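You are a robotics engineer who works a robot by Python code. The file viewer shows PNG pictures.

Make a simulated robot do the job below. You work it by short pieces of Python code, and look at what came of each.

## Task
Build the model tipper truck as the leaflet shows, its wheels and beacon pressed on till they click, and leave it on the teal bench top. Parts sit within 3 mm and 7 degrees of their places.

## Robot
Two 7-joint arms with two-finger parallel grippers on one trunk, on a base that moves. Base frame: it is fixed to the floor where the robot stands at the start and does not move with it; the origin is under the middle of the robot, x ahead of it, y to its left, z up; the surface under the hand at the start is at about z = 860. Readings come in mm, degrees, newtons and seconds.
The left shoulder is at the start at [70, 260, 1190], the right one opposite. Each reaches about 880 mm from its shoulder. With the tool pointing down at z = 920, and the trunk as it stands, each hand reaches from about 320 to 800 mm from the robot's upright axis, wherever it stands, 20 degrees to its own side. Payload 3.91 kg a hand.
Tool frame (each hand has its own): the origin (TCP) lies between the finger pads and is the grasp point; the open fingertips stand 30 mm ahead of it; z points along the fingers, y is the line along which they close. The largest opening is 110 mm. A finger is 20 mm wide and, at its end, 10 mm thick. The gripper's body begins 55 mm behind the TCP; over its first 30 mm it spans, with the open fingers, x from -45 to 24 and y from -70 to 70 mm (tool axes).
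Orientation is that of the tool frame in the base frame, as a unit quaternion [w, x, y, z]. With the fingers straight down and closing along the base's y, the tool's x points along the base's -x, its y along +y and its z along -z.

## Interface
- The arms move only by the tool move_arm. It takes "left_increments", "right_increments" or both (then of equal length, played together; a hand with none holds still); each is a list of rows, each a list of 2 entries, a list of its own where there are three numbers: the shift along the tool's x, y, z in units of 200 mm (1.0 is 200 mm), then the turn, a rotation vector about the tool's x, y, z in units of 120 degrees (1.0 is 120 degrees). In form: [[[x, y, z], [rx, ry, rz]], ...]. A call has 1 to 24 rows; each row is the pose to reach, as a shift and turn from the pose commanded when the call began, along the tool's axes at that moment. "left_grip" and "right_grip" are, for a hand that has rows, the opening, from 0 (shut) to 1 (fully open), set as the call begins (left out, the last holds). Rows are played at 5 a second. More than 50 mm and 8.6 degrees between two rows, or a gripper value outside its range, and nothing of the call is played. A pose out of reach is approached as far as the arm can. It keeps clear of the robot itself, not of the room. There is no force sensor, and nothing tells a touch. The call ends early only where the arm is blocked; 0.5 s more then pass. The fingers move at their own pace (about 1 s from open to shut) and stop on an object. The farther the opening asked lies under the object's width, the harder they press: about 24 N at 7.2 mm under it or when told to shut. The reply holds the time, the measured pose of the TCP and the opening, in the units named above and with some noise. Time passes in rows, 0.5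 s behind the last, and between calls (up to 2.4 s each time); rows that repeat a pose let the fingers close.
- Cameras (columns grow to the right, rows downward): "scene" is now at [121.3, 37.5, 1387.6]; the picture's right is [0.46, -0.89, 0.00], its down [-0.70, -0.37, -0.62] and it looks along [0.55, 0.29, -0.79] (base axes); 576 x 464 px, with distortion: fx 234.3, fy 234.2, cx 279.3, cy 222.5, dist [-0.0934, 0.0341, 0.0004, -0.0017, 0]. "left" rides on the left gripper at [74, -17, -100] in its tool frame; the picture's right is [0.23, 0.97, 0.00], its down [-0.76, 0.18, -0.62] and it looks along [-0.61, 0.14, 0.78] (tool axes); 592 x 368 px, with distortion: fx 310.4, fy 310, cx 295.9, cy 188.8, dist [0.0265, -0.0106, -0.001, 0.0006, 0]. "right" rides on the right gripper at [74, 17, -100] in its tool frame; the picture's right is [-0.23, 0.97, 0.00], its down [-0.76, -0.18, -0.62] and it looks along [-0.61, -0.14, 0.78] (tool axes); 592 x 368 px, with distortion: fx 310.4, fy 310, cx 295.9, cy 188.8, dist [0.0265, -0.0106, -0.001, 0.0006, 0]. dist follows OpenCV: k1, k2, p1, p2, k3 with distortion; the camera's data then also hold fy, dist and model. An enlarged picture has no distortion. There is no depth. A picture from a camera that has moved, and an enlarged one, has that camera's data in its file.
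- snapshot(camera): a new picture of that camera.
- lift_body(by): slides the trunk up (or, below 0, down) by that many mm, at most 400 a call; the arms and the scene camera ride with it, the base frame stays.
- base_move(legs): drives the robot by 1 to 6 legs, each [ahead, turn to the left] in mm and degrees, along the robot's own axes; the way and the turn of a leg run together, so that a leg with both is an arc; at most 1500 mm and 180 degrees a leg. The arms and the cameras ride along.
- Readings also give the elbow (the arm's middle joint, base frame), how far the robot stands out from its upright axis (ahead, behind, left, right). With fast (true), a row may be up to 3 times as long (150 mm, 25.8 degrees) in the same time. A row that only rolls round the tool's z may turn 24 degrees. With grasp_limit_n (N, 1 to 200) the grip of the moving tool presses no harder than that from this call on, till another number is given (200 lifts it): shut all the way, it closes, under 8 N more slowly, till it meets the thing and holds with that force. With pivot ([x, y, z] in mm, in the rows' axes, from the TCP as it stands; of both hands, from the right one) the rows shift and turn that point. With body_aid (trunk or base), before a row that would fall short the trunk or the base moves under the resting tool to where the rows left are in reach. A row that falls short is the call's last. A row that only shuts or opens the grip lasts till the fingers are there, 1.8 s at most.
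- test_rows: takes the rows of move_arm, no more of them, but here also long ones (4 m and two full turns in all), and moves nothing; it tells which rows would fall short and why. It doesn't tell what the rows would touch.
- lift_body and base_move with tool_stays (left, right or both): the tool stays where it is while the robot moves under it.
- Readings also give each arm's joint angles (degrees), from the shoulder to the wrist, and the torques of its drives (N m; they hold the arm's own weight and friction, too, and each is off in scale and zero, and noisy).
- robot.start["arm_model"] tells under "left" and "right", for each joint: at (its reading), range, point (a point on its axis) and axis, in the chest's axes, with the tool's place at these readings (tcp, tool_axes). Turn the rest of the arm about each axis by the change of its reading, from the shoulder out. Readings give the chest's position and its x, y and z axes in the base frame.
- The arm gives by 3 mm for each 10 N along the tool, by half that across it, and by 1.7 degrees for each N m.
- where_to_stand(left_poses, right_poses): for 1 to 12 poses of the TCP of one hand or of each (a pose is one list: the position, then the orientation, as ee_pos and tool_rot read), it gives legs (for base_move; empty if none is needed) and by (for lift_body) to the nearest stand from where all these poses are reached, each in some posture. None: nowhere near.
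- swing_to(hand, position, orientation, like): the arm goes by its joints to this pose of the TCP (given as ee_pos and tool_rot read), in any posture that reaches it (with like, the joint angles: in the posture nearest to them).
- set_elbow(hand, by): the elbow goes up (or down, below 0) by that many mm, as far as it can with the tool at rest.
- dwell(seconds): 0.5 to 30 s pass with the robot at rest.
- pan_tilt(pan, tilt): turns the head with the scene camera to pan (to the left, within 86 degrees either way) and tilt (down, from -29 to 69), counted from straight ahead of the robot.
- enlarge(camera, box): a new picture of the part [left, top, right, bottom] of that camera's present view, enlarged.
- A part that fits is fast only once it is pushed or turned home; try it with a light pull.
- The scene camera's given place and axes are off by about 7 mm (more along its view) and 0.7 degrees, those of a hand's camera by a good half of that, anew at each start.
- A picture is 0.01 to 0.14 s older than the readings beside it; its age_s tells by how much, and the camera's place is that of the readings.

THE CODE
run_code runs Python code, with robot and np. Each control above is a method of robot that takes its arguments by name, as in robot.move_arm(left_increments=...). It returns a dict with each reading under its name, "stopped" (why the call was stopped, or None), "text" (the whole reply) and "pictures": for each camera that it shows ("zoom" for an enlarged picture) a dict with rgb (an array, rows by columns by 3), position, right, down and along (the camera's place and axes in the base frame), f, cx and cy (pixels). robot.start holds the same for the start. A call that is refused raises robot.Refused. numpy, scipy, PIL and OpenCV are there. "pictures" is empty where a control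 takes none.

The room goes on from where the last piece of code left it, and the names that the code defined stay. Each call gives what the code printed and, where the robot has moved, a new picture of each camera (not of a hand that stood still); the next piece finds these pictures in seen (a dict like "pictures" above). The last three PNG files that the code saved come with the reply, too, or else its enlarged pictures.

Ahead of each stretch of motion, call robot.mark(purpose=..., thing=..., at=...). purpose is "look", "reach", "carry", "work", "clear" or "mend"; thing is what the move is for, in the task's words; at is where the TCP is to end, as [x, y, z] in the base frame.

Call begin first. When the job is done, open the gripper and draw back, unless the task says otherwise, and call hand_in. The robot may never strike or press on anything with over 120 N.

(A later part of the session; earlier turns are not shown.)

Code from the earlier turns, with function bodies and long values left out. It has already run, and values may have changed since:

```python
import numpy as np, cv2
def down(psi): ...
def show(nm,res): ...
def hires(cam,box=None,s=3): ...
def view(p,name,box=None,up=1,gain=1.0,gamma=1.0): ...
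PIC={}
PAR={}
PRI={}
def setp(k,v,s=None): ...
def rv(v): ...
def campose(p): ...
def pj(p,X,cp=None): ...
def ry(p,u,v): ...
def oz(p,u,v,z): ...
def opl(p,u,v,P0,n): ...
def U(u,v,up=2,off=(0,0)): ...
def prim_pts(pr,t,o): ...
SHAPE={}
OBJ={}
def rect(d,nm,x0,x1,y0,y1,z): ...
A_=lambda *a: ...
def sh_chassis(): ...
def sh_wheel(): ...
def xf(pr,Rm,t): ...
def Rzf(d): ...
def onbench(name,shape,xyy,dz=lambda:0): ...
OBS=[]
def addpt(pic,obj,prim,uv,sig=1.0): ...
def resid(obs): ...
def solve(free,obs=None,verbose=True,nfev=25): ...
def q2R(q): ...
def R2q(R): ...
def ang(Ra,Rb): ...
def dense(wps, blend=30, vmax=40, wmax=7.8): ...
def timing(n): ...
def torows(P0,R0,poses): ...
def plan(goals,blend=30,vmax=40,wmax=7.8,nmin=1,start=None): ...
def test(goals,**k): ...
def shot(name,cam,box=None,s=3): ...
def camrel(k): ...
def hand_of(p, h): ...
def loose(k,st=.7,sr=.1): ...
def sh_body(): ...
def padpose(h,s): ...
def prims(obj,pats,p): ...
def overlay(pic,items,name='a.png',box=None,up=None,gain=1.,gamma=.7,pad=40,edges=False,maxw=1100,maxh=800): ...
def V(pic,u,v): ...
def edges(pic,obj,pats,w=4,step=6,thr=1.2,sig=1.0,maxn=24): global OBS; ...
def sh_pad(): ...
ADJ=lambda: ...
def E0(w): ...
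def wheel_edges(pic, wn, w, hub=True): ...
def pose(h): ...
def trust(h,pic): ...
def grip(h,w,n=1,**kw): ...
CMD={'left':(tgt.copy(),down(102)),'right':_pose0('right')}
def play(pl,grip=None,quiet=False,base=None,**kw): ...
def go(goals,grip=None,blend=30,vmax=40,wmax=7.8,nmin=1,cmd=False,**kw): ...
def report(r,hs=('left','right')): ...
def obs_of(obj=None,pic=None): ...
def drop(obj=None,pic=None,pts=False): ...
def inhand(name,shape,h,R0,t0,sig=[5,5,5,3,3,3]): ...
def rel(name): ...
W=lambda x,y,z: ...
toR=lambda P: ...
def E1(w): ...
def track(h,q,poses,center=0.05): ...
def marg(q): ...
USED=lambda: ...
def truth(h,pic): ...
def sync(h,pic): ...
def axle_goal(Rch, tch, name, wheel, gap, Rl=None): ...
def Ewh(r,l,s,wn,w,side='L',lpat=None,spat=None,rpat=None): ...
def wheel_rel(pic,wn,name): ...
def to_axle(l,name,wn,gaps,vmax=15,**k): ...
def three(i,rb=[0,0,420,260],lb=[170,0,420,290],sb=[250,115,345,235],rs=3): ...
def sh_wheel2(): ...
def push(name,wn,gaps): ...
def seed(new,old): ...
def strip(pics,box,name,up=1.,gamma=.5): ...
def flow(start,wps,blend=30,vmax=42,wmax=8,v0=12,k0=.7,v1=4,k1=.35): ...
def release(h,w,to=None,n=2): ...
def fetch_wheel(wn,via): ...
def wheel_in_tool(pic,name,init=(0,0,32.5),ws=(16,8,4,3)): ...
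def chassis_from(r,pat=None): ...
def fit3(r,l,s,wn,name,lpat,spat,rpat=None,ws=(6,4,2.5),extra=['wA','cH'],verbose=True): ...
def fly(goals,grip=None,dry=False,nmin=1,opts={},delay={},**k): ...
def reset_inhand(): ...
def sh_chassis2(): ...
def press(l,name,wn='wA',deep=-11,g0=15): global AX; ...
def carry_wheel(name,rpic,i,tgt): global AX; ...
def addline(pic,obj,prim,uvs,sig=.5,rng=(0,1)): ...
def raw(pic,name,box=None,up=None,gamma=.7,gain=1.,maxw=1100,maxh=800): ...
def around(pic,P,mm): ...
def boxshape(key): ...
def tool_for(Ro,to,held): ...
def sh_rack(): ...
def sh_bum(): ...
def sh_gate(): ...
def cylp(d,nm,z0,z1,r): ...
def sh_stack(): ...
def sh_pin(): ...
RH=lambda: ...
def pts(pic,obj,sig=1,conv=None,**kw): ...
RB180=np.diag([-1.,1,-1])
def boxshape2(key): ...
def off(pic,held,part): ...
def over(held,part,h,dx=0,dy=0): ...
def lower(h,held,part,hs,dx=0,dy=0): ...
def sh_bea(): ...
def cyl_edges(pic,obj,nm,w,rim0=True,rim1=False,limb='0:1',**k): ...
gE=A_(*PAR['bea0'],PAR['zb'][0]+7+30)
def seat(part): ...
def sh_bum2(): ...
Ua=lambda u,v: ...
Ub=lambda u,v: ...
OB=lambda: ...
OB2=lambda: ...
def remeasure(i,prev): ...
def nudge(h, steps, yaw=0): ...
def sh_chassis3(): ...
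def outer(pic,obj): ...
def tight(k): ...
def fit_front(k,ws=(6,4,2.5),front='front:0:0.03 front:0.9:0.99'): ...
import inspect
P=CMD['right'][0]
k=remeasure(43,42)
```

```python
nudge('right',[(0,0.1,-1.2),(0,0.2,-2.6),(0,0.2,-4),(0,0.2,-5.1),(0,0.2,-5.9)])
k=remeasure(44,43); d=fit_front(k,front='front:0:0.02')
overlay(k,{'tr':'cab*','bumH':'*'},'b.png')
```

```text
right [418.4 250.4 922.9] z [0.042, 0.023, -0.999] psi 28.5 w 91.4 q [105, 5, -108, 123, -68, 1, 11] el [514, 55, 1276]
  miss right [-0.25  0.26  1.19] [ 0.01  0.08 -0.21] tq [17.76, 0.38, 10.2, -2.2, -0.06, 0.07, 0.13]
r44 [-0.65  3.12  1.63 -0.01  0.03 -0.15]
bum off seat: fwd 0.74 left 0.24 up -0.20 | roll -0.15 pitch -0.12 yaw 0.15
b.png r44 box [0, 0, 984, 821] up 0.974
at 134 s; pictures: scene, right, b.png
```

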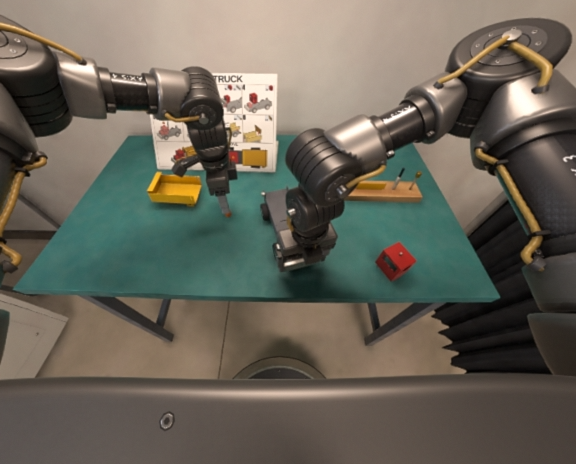

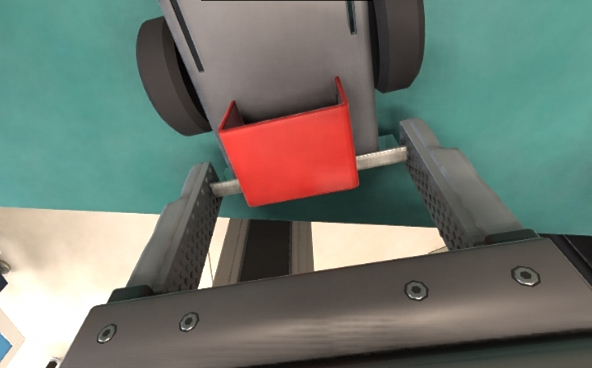

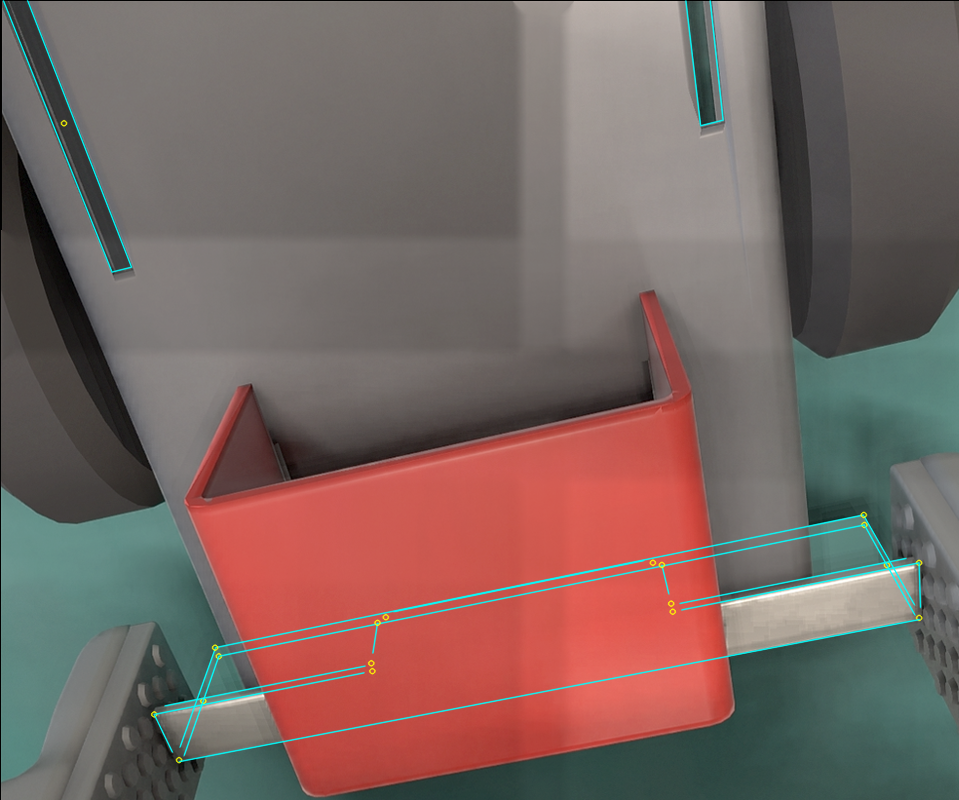

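```python
print(PAR['cab0'],PAR['cab'])
P,Rm=CMD['right']
robot.mark(purpose='clear',thing='bumper',at=[float(P[0]),float(P[1]),float(P[2]+60)])
release('right',104,to=(P+A_(0,0,0.3),Rm),n=2)
Rc0,tc0=OBJ['cab0'][1]()
print(Rc0,tc0)
hdc=np.degrees(np.arctan2(Rc0[1,0],Rc0[0,0]))
Rg=down(hdc-180)
Ph=A_(tc0[0],tc0[1],988)
robot.mark(purpose='reach',thing='cab',at=[float(x) for x in Ph])
pl=fly({'right':[(P+A_(0,0,68),Rm),(Ph+A_(0,0,6),Rg),(Ph,Rg)]},dry=True)
for p,R_ in pl['right']: print(p,np.degrees(np.arctan2(R_[1,0],R_[0,0])))
```

```text
[468.34  30.68 129.1 ] [50.16 59.38 61.96 25.77  8.94 29.65  0.41]
right [418.7 251.8 921.8] z [0.042, 0.023, -0.999] psi 28.5 w 104.2 q [105, 5, -109, 123, -68, 1, 11] el [516, 57, 1276]
  miss right [ 0.05  1.66 -0.21] [ 0.01  0.08 -0.21] tq [18.47, 1.4, 10.69, -3.3, -0.23, -0.04, 0.21]
[[-0.63 -0.78  0.  ]
 [ 0.78 -0.63  0.  ]
 [ 0.    0.    1.  ]] [468.34  30.68 867.99]
15 rows: every row is in reach
[418.65 250.14 938.83] 28.69626018986043
[418.98 248.66 971.57] 28.160350952223908
[423.61 228.22 989.6 ] 20.738391825253895
[428.48 206.7  990.56] 12.929470439881303
[433.36 185.18 990.98] 5.122587346842388
[438.23 163.66 991.4 ] -2.68252280785741
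[443.1  142.14 991.82] -10.486204548606617
[447.98 120.62 992.24] -18.288854503794926
[452.85  99.1  992.66] -26.090891555860846
[457.72  77.6  993.08] -33.886106899398804
[461.75  59.8  993.43] -40.34044714489204
[464.62  47.15 993.49] -44.92761454032441
[466.65  38.16 993.11] -48.18442692213316
[468.07  31.88 992.07] -50.46212622606037
[468.34  30.68 988.  ] -50.8976720177429
at 134 s; pictures: scene, right
```

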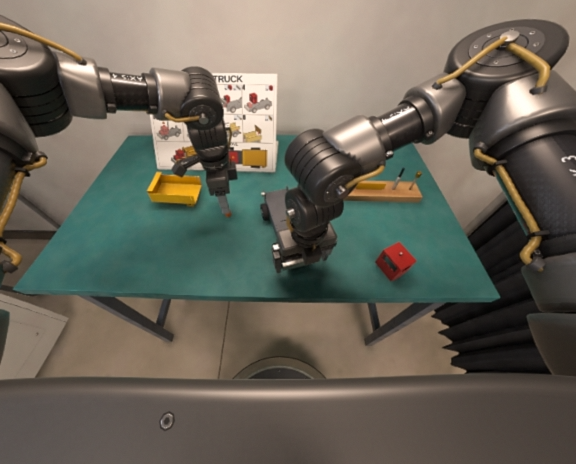

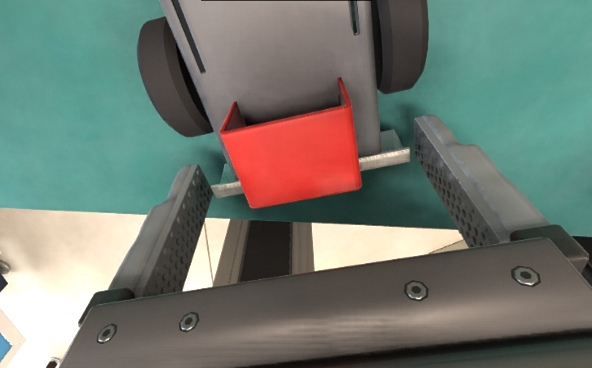

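```python
play(pl,base={'right':CMD['right']})
shot('r45','right',[170,0,450,230],4); loose('r45',2,.15)
shot('s45','scene',[230,170,330,290],6)
overlay('r45',{'cab0':'*'},'a.png'); raw('r45','b.png'); raw('s45','c.png')
```

```text
right [468.2  31.3 988.4] z [0.001, 0.002, -1.0] psi -50.8 w 104.2 q [120, 43, -117, 137, -70, 11, 65] el [465, -193, 1324]
  miss right [-0.14  0.62  0.4 ] [ 0.1  -0.05  0.07] tq [14.78, -3.77, 9.89, -3.89, -0.23, -0.08, 0.12]
a.png r45 box [240, 147, 794, 745] up 1.338
b.png r45 box [0, 0, 1113, 913] up 0.876
c.png s45 box [0, 0, 615, 727] up 1.100
at 138 s; pictures: scene, right, a.png, b.png, c.png
```

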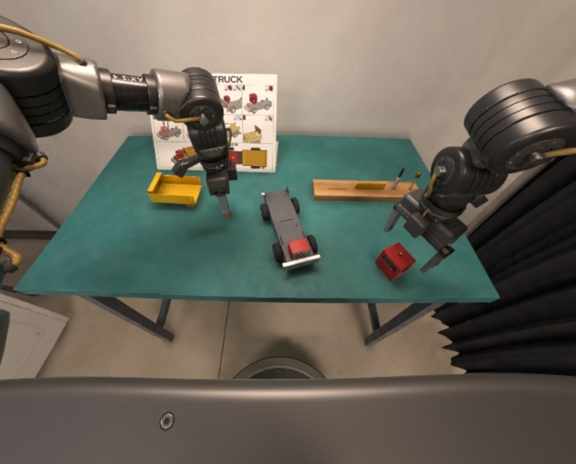

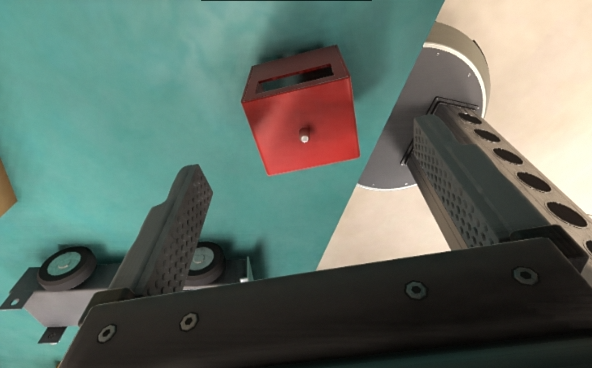

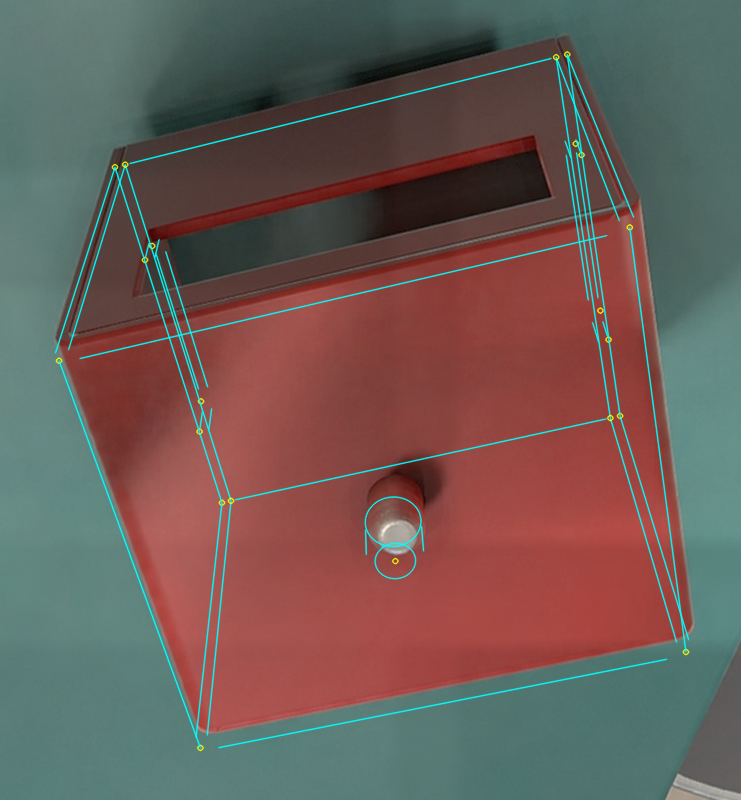

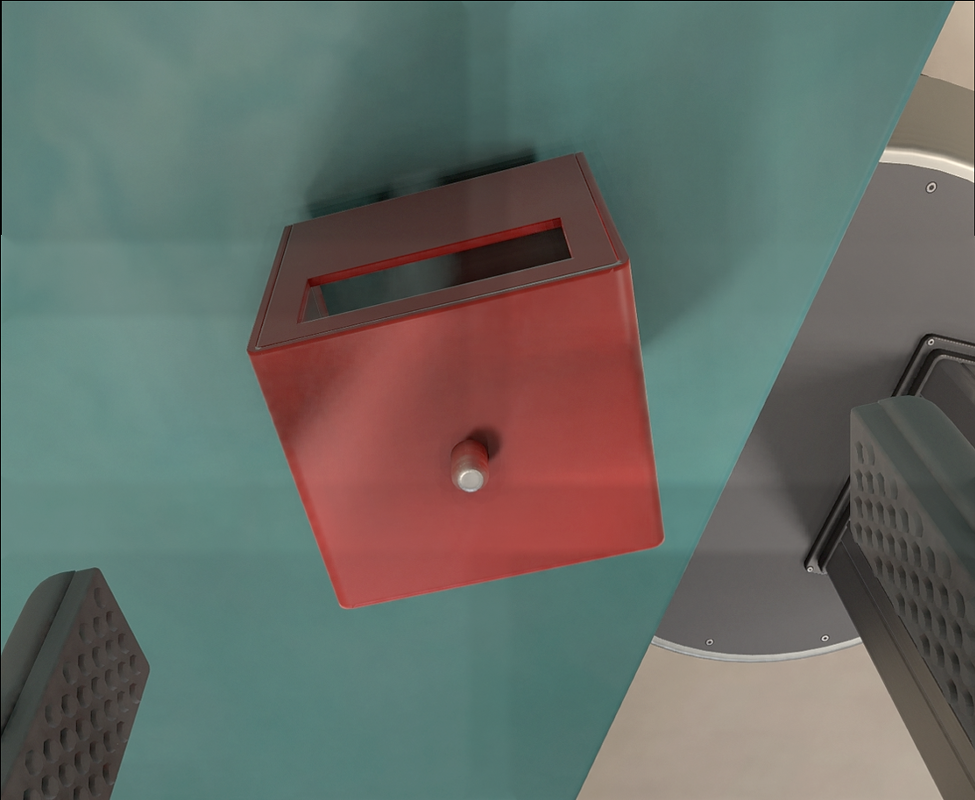

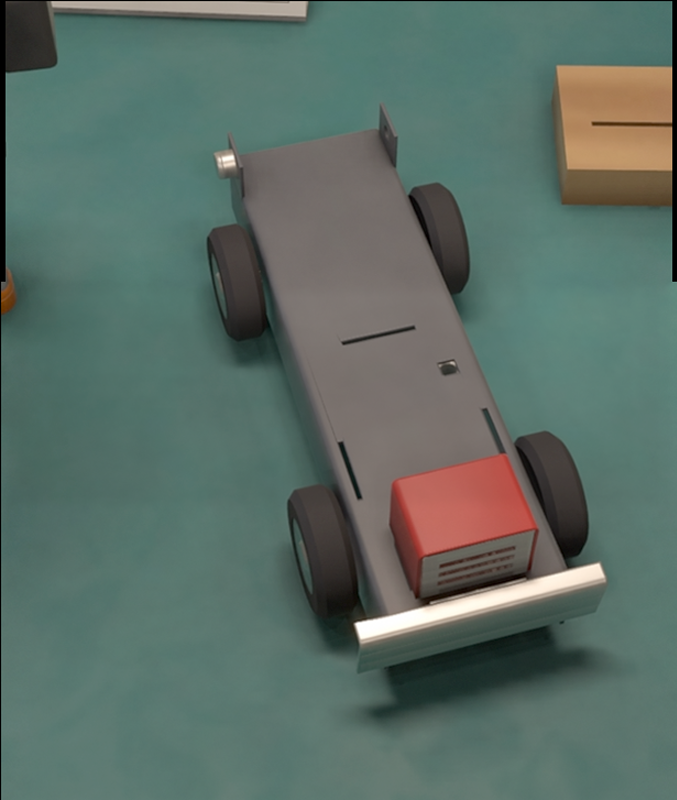

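```python
shot('s45c','scene',[366,232,426,292],6); raw('s45c','a.png',gamma=.7)
shot('s45l','scene',[205,75,285,175],6); raw('s45l','b.png')
print([ (k,PIC[k]['rgb'].shape) for k in PIC])
```

```text
a.png s45c box [0, 0, 635, 508] up 1.575
b.png s45l box [0, 0, 617, 635] up 1.260
[('s0', (983, 1985, 3)), ('l0', (1193, 2334, 3)), ('r0', (1192, 2099, 3)), ('pch', (461, 576, 3)), ('pa', (373, 592, 3)), ('pd', (461, 576, 3)), ('pb', (373, 592, 3)), ('plf', (461, 576, 3)), ('prk', (461, 576, 3)), ('pc', (373, 592, 3)), ('l1', (863, 1751, 3)), ('s1', (484, 605, 3)), ('l2', (864, 1188, 3)), ('l3', (573, 745, 3)), ('s3', (471, 589, 3)), ('s3b', (559, 629, 3)), ('r3', (476, 581, 3)), ('l4', (690, 1041, 3)), ('l5', (661, 1041, 3)), ('l6', (642, 757, 3)), ('l6b', (795, 706, 3)), ('s4', (825, 2039, 3)), ('r4', (923, 1750, 3)), ('l7', (714, 1545, 3)), ('r5', (894, 1422, 3)), ('r6', (894, 1246, 3)), ('r7', (894, 1422, 3)), ('l8', (864, 1422, 3)), ('s5', (806, 1000, 3)), ('r10', (775, 1247, 3)), ('l10', (864, 745, 3)), ('s10', (738, 598, 3)), ('r11', (715, 1247, 3)), ('l11', (715, 597, 3)), ('s11', (738, 598, 3)), ('r12', (715, 1247, 3)), ('l12', (715, 597, 3)), ('s12', (738, 598, 3)), ('r13', (715, 1247, 3)), ('l13', (715, 597, 3)), ('s13', (738, 598, 3)), ('l14', (513, 775, 3)), ('r14', (715, 1247, 3)), ('r15', (775, 893, 3)), ('l15', (865, 627, 3)), ('s15', (738, 598, 3)), ('r16', (775, 893, 3)), ('l16', (865, 627, 3)), ('s16', (738, 598, 3)), ('r17', (775, 893, 3)), ('l17', (865, 627, 3)), ('s17', (738, 598, 3)), ('r18', (775, 893, 3)), ('l18', (865, 627, 3)), ('s18', (738, 598, 3)), ('l19', (513, 775, 3)), ('r19', (775, 893, 3)), ('l19b', (819, 591, 3)), ('r19b', (684, 830, 3)), ('s19', (633, 671, 3)), ('r20', (775, 893, 3)), ('l20', (865, 627, 3)), ('s20', (738, 598, 3)), ('r21',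 (834, 1070, 3)), ('l21', (865, 627, 3)), ('s21', (738, 598, 3)), ('r22', (775, 893, 3)), ('l22', (865, 627, 3)), ('s22', (738, 598, 3)), ('l23', (865, 627, 3)), ('l24', (513, 775, 3)), ('r24', (775, 893, 3)), ('l24b', (991, 581, 3)), ('r25', (775, 893, 3)), ('l25', (865, 627, 3)), ('s25', (738, 598, 3)), ('r26', (774, 1187, 3)), ('l26', (865, 627, 3)), ('s26', (738, 598, 3)), ('l27', (865, 627, 3)), ('r27', (366, 581, 3)), ('s27', (469, 586, 3)), ('l28', (865, 627, 3)), ('r28', (366, 581, 3)), ('l29', (691, 893, 3)), ('s29', (607, 616, 3)), ('s30', (491, 790, 3)), ('l31', (1033, 1034, 3)), ('s31', (607, 592, 3)), ('r31', (661, 1158, 3)), ('l31c', (515, 595, 3)), ('l31z', (368, 585, 3)), ('l32', (1066, 921, 3)), ('l33', (853, 737, 3)), ('s33', (467, 584, 3)), ('r34', (452, 1011, 3)), ('s34', (577, 592, 3)), ('r35', (913, 1270, 3)), ('s35', (467, 584, 3)), ('r35z', (513, 1315, 3)), ('r36', (853, 1113, 3)), ('s36', (467, 584, 3)), ('r37', (853, 1113, 3)), ('r38', (853, 1113, 3)), ('r39', (853, 1113, 3)), ('s39', (607, 592, 3)), ('r39a', (366, 582, 3)), ('r39b', (368, 585, 3)), ('r40', (853, 1113, 3)), ('r41', (853, 1113, 3)), ('r42', (853, 1113, 3)), ('r43', (853, 1113, 3)), ('r44', (853, 1113, 3)), ('r45', (913, 1113, 3)), ('s45', (727, 615, 3)), ('s45c', (508, 635, 3)), ('s45l', (635, 617, 3))]
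at 138 s; pictures: a.png, b.png
```

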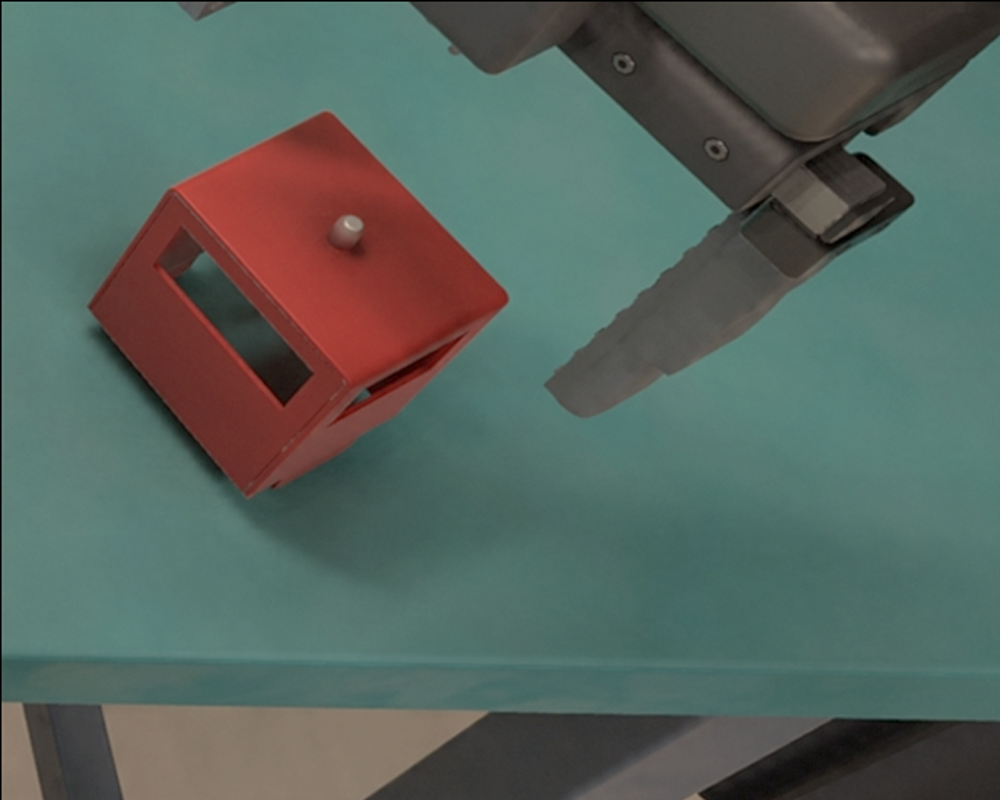

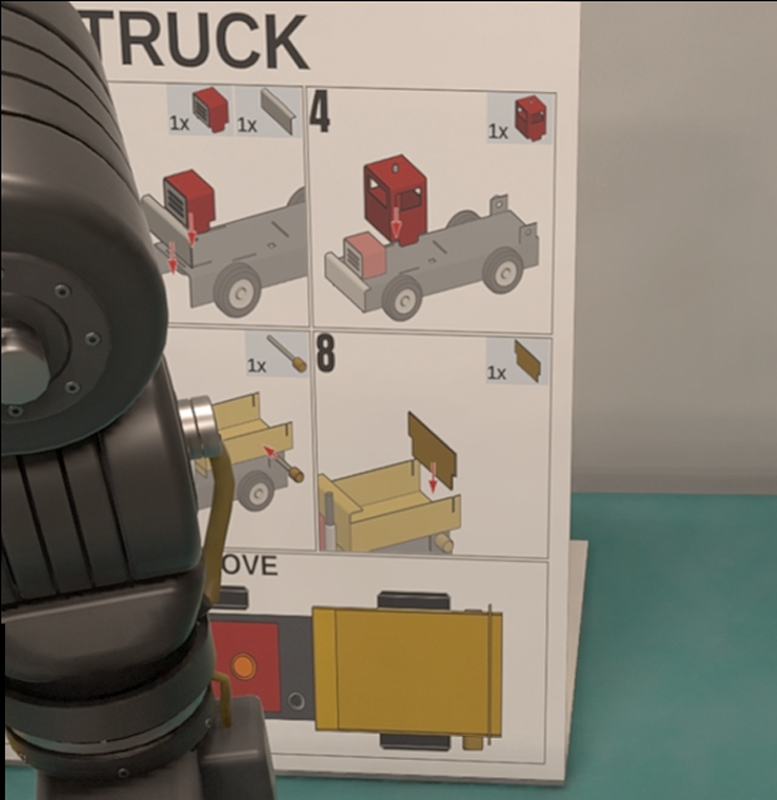

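```python
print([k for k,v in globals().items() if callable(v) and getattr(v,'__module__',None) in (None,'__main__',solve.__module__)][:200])
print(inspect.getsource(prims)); 
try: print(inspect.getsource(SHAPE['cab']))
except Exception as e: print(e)
raw('r45','a.png',box=[240,147,794,745],gamma=.7)
```

```text
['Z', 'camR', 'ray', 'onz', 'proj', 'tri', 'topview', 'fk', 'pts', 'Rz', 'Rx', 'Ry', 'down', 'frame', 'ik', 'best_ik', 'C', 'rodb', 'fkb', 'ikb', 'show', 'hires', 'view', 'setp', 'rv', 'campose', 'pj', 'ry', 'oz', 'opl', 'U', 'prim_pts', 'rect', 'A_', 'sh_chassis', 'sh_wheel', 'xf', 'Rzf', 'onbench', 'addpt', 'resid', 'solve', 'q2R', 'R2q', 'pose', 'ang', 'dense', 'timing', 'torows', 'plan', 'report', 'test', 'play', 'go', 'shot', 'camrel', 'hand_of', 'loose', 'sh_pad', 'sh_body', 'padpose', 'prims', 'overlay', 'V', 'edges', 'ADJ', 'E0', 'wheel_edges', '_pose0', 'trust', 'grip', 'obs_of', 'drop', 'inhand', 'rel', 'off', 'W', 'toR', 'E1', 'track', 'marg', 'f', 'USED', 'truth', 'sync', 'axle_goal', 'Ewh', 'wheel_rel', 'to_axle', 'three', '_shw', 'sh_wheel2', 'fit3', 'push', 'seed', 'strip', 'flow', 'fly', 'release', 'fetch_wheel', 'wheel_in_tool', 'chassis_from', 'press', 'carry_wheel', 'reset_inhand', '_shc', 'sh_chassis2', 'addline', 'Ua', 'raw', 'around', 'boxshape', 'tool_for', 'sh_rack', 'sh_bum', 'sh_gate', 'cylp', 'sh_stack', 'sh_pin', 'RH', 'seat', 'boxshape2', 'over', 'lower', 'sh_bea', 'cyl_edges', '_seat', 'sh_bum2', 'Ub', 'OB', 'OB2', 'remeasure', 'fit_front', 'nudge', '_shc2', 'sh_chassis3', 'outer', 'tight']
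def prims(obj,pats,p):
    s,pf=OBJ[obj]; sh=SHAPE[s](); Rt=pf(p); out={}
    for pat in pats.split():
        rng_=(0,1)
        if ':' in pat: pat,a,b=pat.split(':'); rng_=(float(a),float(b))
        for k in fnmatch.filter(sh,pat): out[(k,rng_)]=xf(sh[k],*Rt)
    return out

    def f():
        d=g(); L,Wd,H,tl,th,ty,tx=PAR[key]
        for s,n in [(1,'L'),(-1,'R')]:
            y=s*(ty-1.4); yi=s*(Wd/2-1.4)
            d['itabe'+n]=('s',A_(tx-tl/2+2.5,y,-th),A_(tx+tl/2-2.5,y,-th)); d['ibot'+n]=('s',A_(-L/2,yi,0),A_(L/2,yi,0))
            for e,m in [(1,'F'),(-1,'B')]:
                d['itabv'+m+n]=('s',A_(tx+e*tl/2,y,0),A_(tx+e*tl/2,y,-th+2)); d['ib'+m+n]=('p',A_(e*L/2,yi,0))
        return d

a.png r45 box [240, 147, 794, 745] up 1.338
at 138 s; pictures: a.png
```

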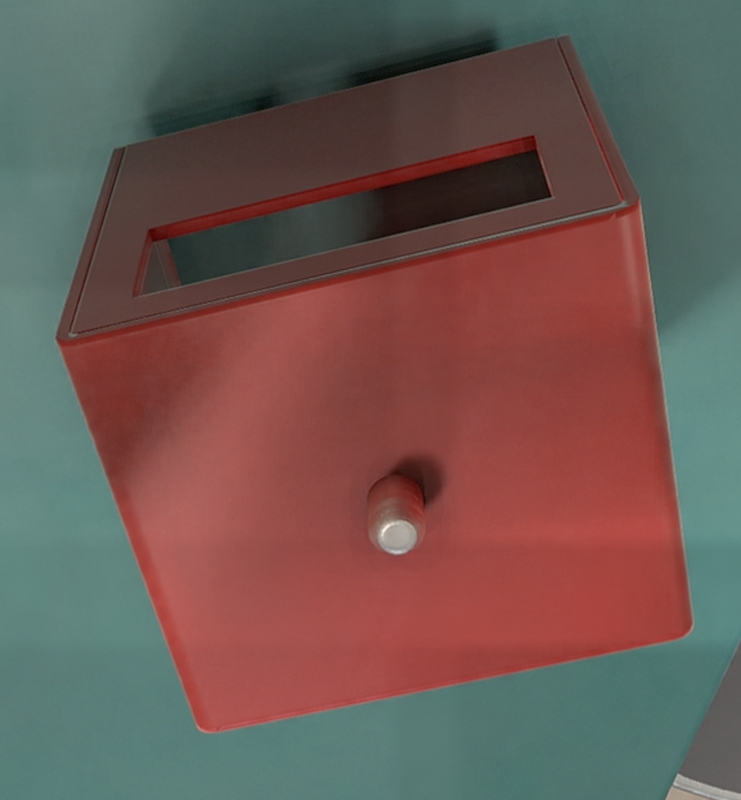

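```python
print(list(SHAPE['cab']().keys())); print(list(SHAPE['chassis']().keys()))
print({ (o['pic'],o['obj']) for o in OBS if o['obj'] in('cab0',)})
print(PRI['cab'],PRI['cab0'])
```

```text
['bFL', 'tFL', 'vFL', 'ivFL', 'tabtFL', 'tabbFL', 'tabvFL', 'bBL', 'tBL', 'vBL', 'ivBL', 'tabtBL', 'tabbBL', 'tabvBL', 'botL', 'topL', 'tabeL', 'bFR', 'tFR', 'vFR', 'ivFR', 'tabtFR', 'tabbFR', 'tabvFR', 'bBR', 'tBR', 'vBR', 'ivBR', 'tabtBR', 'tabbBR', 'tabvBR', 'botR', 'topR', 'tabeR', 'topF', 'botF', 'topB', 'botB', 'stud', 'studc', 'studb', 'stud+', 'stud-', 'itabeL', 'ibotL', 'itabvFL', 'ibFL', 'itabvBL', 'ibBL', 'itabeR', 'ibotR', 'itabvFR', 'ibFR', 'itabvBR', 'ibBR']
['bum_r', 'bum_f', 'bum_l', 'bum_b', 'bum', 'xs_r', 'xs_f', 'xs_l', 'xs_b', 'xs', 'hole_r', 'hole_f', 'hole_l', 'hole_b', 'hole', 'front', 'rear', 'bonL_r', 'bonL_f', 'bonL_l', 'bonL_b', 'bonL', 'cabL_r', 'cabL_f', 'cabL_l', 'cabL_b', 'cabL', 'botL', 'topL', 'vFL', 'tFL', 'bFL', 'axFL', 'axFL+', 'axFL-', 'waFL', 'atFL', 'vBL', 'tBL', 'bBL', 'axBL', 'axBL+', 'axBL-', 'waBL', 'atBL', 'lugoL', 'lugcoL', 'lugtoL', 'lugfoL', 'lugboL', 'lugiL', 'lugciL', 'lugtiL', 'lugfiL', 'lugbiL', 'bonR_r', 'bonR_f', 'bonR_l', 'bonR_b', 'bonR', 'cabR_r', 'cabR_f', 'cabR_l', 'cabR_b', 'cabR', 'botR', 'topR', 'vFR', 'tFR', 'bFR', 'axFR', 'axFR+', 'axFR-', 'waFR', 'atFR', 'vBR', 'tBR', 'bBR', 'axBR', 'axBR+', 'axBR-', 'waBR', 'atBR', 'lugoR', 'lugcoR', 'lugtoR', 'lugfoR', 'lugboR', 'lugiR', 'lugciR', 'lugtiR', 'lugfiR', 'lugbiR', 'ibotL', 'ivFL', 'lugpFL', 'lugqFL', 'ivBL', 'lugpBL', 'lugqBL', 'ibotR', 'ivFR', 'lugpFR', 'lugqFR', 'ivBR', 'lugpBR', 'lugqBR', 'bendL+', 'bendL-', 'bendR+', 'bendR-']
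{('pb', 'cab0'), ('pd', 'cab0')}
(array([48. , 60. , 62. , 26. , 10. , 29.6,  0. ]), array([5. , 5. , 5. , 2. , 3. , 0.5, 1. ])) (array([468.,  31., 140.]), array([50., 50., 30.]))
at 138 s; pictures: none, as the robot has not moved
```

```python
k='r45'; tight(k)
CAB_OLD=(PAR['cab'].copy(),PAR['cab0'].copy(),PAR['stud'].copy()); print(PAR['stud'],PRI.get('stud'))
drop('cab0',k)
pts(k,'cab0',1.5,bBR=(113,149),bBL=(568,36),tBR=(58,342),tBL=(639,205),tFR=(201,731),tFL=(692,635),stud=(397,536))
PRI['adj_r45']=(np.zeros(6),A_(.7,.7,1,.1,.1,.1))
PRI['cab']=(PAR['cab'].copy(),A_(.5,.5,.5,.5,.3,.3,.3))
solve(['cab0','adj_r45','stud','cab'],obs_of('cab0',k))
overlay(k,{'cab0':'top* v* bot* stud*'},'a.png')
Rc,tc=OBJ['cab0'][1]()
for uv in [(149,229),(535,136),(553,197),(134,296)]:
    X=opl(PIC[k],*U(*uv,1.338,(240,147)),tc-Rc[:,0]*PAR['cab'][0]/2,Rc[:,0]); print('rear win',Rc.T@(X-tc))
k2='s45c'; loose(k2,3,.3); drop('cab0',k2)
pts(k2,'cab0',1.5,conv=lambda u,v:U(u,v,1.575),bFR=(89,307),bFL=(248,498),tFR=(172,190),tFL=(349,386),tBL=(508,299),tBR=(329,112),stud=(350,224))
solve(['adj_'+k2],obs_of('cab0',k2))
for uv in [(156,264),(285,406),(315,373),(181,225)]:
    X=opl(PIC[k2],*U(*uv,1.575),tc+Rc[:,0]*PAR['cab'][0]/2,Rc[:,0]); print('front win',Rc.T@(X-tc))
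for uv in [(330,424),(367,387),(467,332)]:
    X=opl(PIC[k2],*U(*uv,1.575),tc+Rc[:,1]*PAR['cab'][1]/2,Rc[:,1]); print('side win',Rc.T@(X-tc))
overlay(k2,{'cab0':'*'},'b.png')
```

```text
[0.41 8.3  3.  ] (array([0., 8., 3.]), array([2. , 3. , 0.5]))
cab0 [468.85  28.44 129.09] +- [0.8  0.87 0.18]
adj_r45 [-0.   -0.04  0.11 -0.01  0.06  0.05] +- [0.7  0.67 0.86 0.09 0.09 0.1 ]
stud [-0.16  7.96  3.  ] +- [0.97 1.72 0.5 ]
cab [49.9  59.56 62.15 25.77  8.95 29.65  0.41] +- [0.3  0.27 0.39 0.5  0.29 0.3  0.3 ]
med px {'r45': 0.58}
a.png r45 box [240, 133, 798, 734] up 1.331
rear win [-24.95 -22.02  34.18]
rear win [-24.95  21.89  34.48]
rear win [-24.95  21.79  54.1 ]
rear win [-24.95 -21.87  53.92]
adj_s45c [ 1.1  -0.66 -2.49  0.04  0.01  0.01] +- [2.13 2.07 2.11 0.19 0.19 0.21]
med px {'s45c': 0.26}
front win [ 24.95 -21.84  36.07]
front win [24.95 21.93 37.65]
front win [24.95 21.92 55.08]
front win [ 24.95 -22.46  54.46]
side win [16.9  29.78 35.11]
side win [15.94 29.78 54.  ]
side win [-15.67  29.78  54.05]
b.png s45c box [15, 30, 362, 356] up 2.454
at 138 s; pictures: a.png, b.png
```

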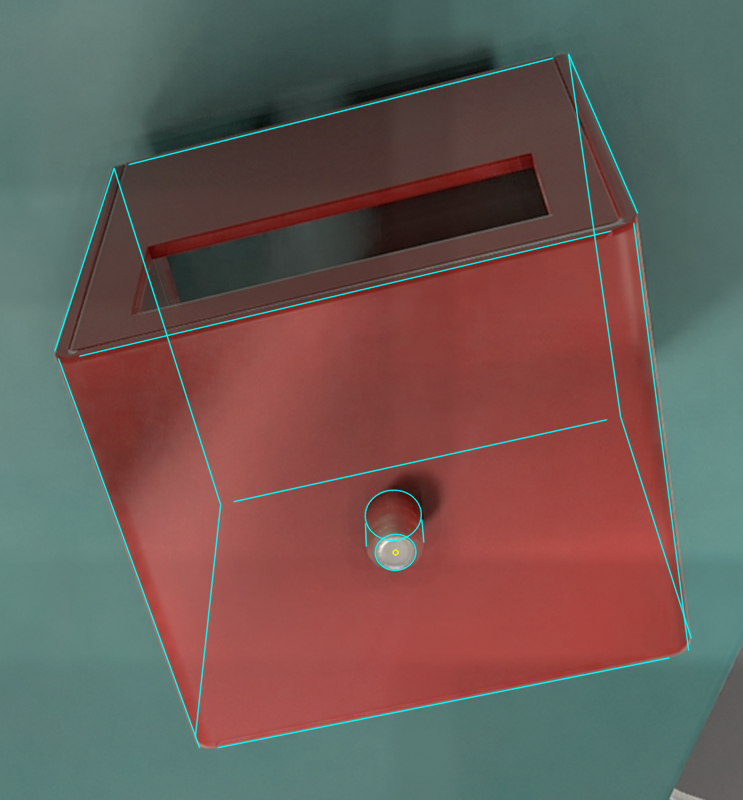

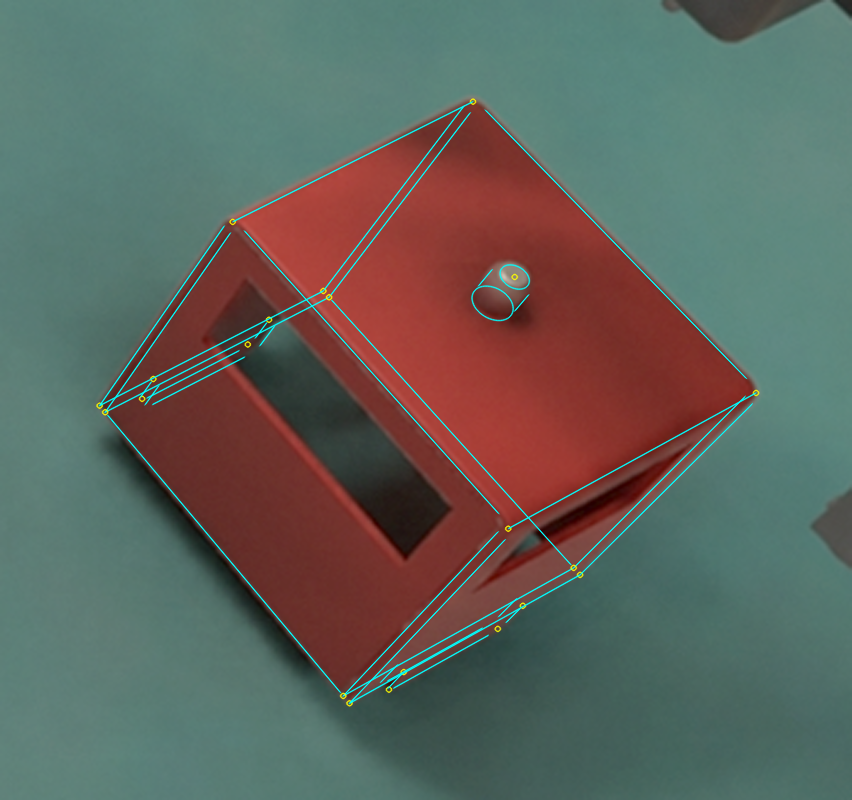

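```python
PAR['cab'][6]=0.; PAR['stud'][0]=0.
sync('right','r45')
Rc,tc=OBJ['cab0'][1]()
Rg=down(PAR['cab0'][2]-180); Pg=tc+A_(0,0,54)
robot.mark(purpose='reach',thing='cab',at=[float(x) for x in Pg])
fly({'right':[(Pg+A_(0,0,45),Rg),(Pg,Rg)]},grip={'right':80},vmax=14,v0=8,v1=4)
shot('r46','right',[130,0,470,270],3.4); loose('r46',2,.15)
overlay('r46',{'cab0':'top* v* bot* stud*'},'a.png')
```

```text
r45 true-cmd [ 1.16 -2.16  0.1 ] [ 0.2   0.24 -0.15] true-ee [ 1.31 -2.78 -0.3 ]
7 rows: every row is in reach
right [467.7  31.6 924.1] z [0.001, -0.007, -1.0] psi -50.9 w 80.3 q [110, 41, -119, 135, -69, 0, 64] el [487, -184, 1277]
  miss right [-1.15  3.16  2.1 ] [-0.41 -0.06 -0.02] tq [16.08, -2.33, 9.68, -2.07, -0.14, -0.13, 0.07]
a.png r46 box [256, 220, 909, 911] up 1.158
at 140 s; pictures: scene, right, a.png
```

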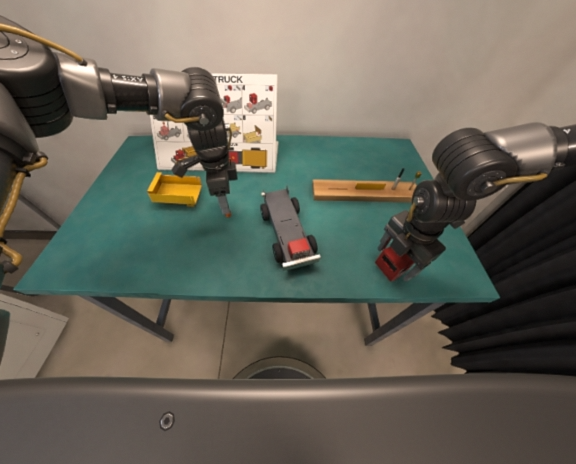

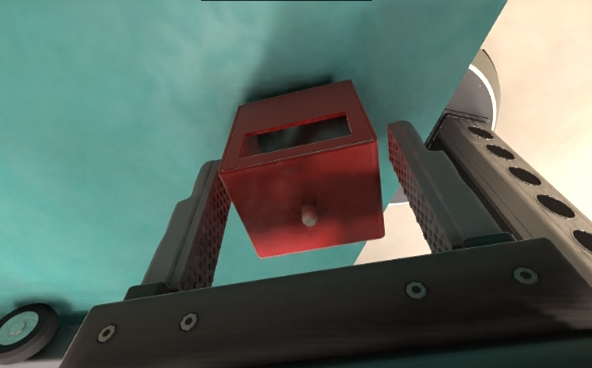

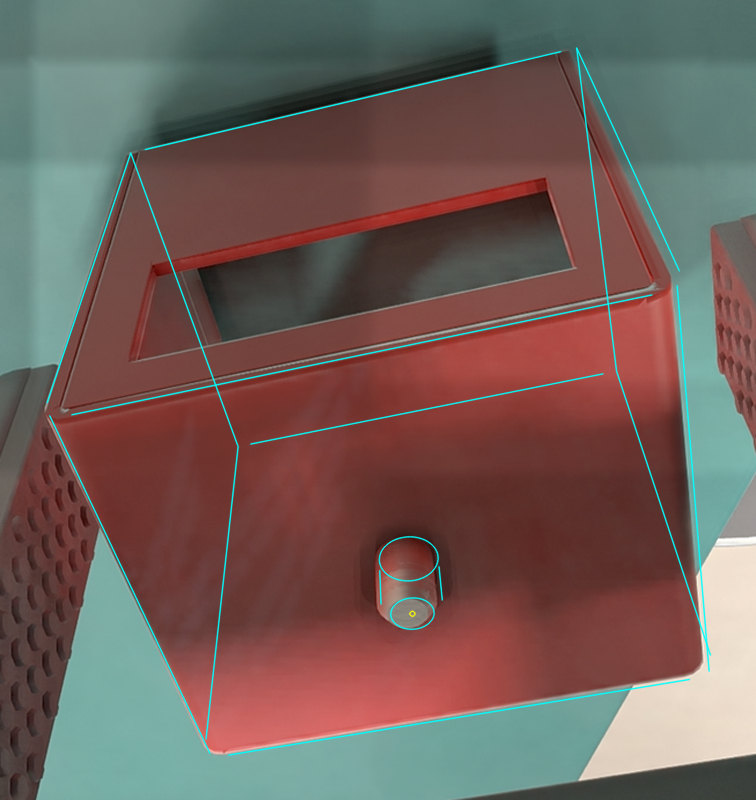

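```python
robot.mark(purpose='reach',thing='cab',at=[float(x) for x in Pg])
r=play({'right':[CMD['right']]},{'right':0},base={'right':CMD['right']})
shot('r47','right',[130,0,470,270],3.4); loose('r47',2,.15)
inhand('cabH','cab','right',RB180,[0,0,55])
overlay('r47',{'cabH':'top* v* bot* stud*'},'a.png'); raw('r47','b.png',box=PIC['r47']['_v'][0],gamma=.7)
```

```text
right [467.7  31.3 923.9] z [0.001, -0.007, -1.0] psi -50.9 w 58.7 q [110, 42, -119, 135, -69, 0, 64] el [487, -184, 1277]
  miss right [-1.15  2.86  1.9 ] [-0.41 -0.06 -0.02] tq [16.91, -2.14, 10.31, -2.27, -0.3, -0.02, 0.06]
a.png r47 box [251, 222, 898, 908] up 1.166
b.png r47 box [251, 222, 898, 908] up 1.166
at 141 s; pictures: scene, right, a.png, b.png
```

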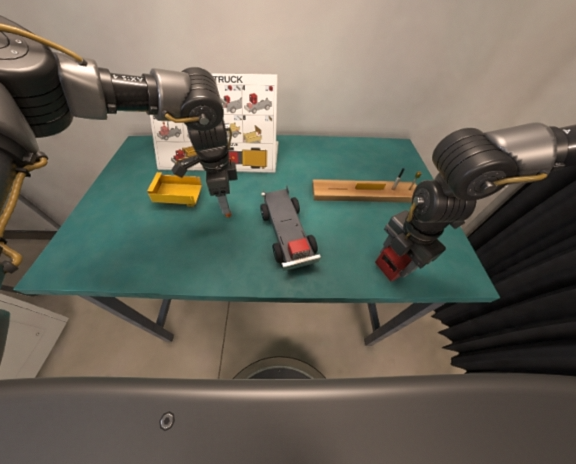

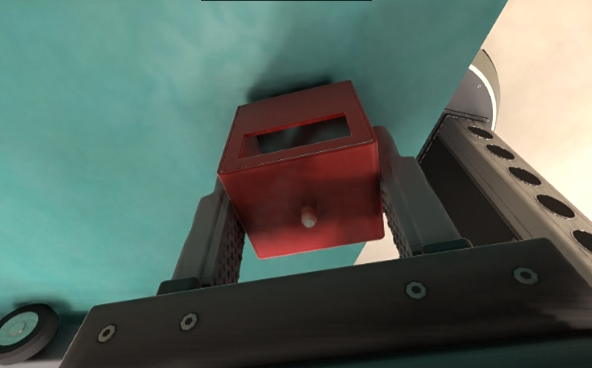

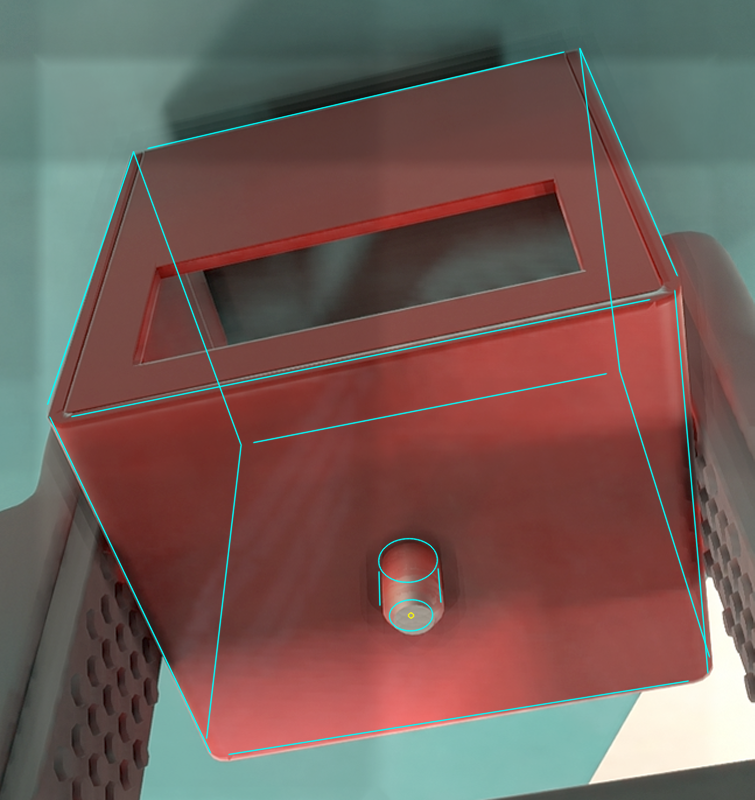

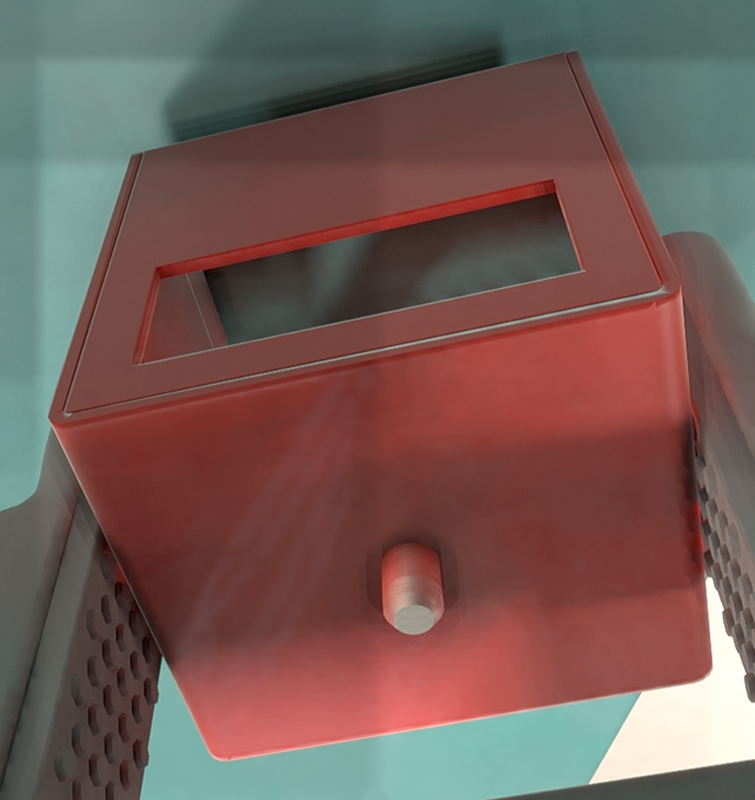

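```python
_shcab=SHAPE['cab']
setp('cabwin',[44,34,54],[.3,.3,.3])
def sh_cab3():
    d=_shcab(); L=PAR['cab'][0]; w,z0,z1=PAR['cabwin']
    for e,m in [(1,'F'),(-1,'B')]:
        c={'Rb':A_(e*L/2,-w/2,z0),'Lb':A_(e*L/2,w/2,z0),'Lt':A_(e*L/2,w/2,z1),'Rt':A_(e*L/2,-w/2,z1)}
        for k,v in c.items(): d['w'+m+k]=('p',v)
        d['we'+m+'b']=('s',c['Rb'],c['Lb']); d['we'+m+'t']=('s',c['Rt'],c['Lt']); d['we'+m+'L']=('s',c['Lb'],c['Lt']); d['we'+m+'R']=('s',c['Rb'],c['Rt'])
    return d
SHAPE['cab']=sh_cab3
k='r47'; drop('cabH')
pts(k,'cabH',1.,bBR=(132,155),bBL=(579,50),tFR=(213,757),tFL=(711,675),stud=(414,619),wBRb=(156,267),wBLb=(554,179),wBLt=(585,270),wBRt=(134,365))
PRI['cabH']=(A_(0,0,55,0,0,0),A_(3,.5,3,.3,1,.3))
solve(['cabH'],obs_of('cabH',k))
for w in (3,2):
    edges(k,'cabH','botB topF weB? vBR:0.03:0.95 vBL:0.03:0.5',w); solve(['cabH'],obs_of('cabH',k),False)
PRI['cab']=(A_(50,59.6,62,26,9,29.75,0),A_(.2,.3,.3,.1,.2,.1,.01))
solve(['cabH','cab','cabwin'],obs_of('cabH',k))
overlay(k,{'cabH':'top[FB] vB* botB stud* we[B]* b[B]?'},'a.png',edges=True)
print(PAR['ch_dim'],[ (k,PAR[k]) for k in PAR if k.startswith('ch_')])
```

```text
cabH [-0.18 -0.1  54.59  0.31  0.17 -0.09] +- [0.12 0.1  0.15 0.1  0.12 0.1 ]
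med px {'r47': 0.19}
cabH [ 0.06 -0.13 54.77  0.07  0.5  -0.27] +- [0.19 0.06 0.37 0.06 0.11 0.06]
cab [50.06 59.31 62.11 26.    9.   29.75  0.  ] +- [0.17 0.16 0.22 0.1  0.2  0.1  0.01]
cabwin [44.06 34.2  53.94] +- [0.14 0.15 0.19]
med px {'r47': 0.23}
a.png r47 box [251, 222, 880, 911] up 1.161
[239.34  69.34  32.25] [('ch_dim', array([239.34,  69.34,  32.25])), ('ch_sw', array([2.06])), ('ch_bum', array([115.21,  36.74])), ('ch_x', array([-6.14, 30.58])), ('ch_hole', array([16.95, 22.02,  6.78])), ('ch_ax', array([ 71.71, -66.11, -21.17,  47.05,   2.99,  36.57,   6.89])), ('ch_lug', array([-106.03,   10.19,    3.33,   22.04,   20.59,   34.8 ])), ('ch_bon', array([96.77, 20.64, 20.94])), ('ch_cab', array([52.83, 26.67, 28.96])), ('ch_bend', array([70.,  3.]))]
at 141 s; pictures: a.png
```

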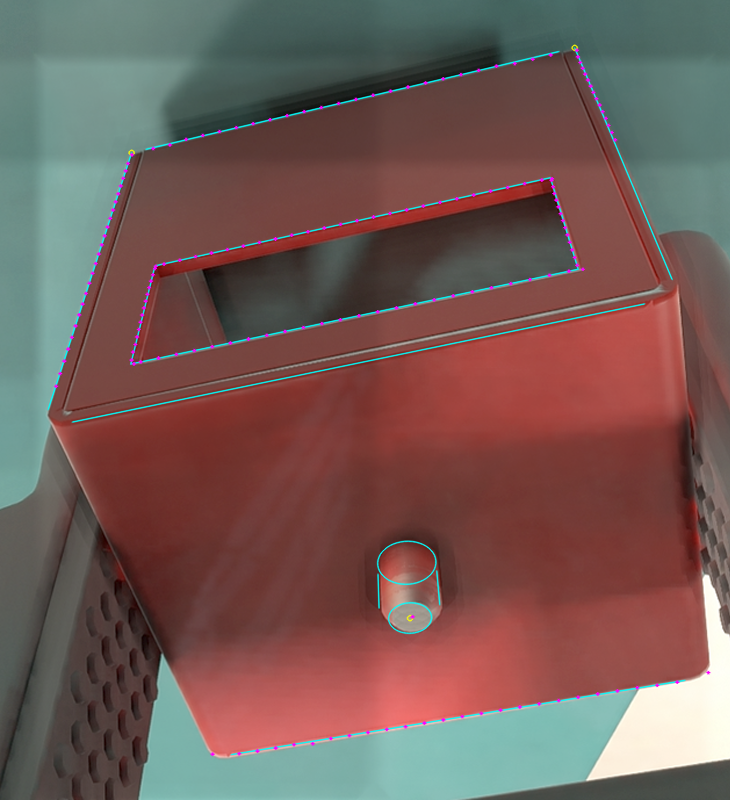

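```python
shot('l47','left',[200,60,420,260],5); loose('l47',1,.15)
print(PAR['bea0'],PAR.get('bea'),gE,CMD['left'][0])
overlay('l47',{'bea0':'*'},'a.png',pad=120); raw('l47','b.png',box=PIC['l47']['_v'][0],gamma=.7)
```

```text
[548.96 487.16] [ 8.77 24.   16.  ] [548.96 487.16 896.05] [548.96 487.16 944.05]
a.png l47 box [278, 36, 666, 466] up 1.860
b.png l47 box [278, 36, 666, 466] up 1.860
at 141 s; pictures: a.png, b.png
```

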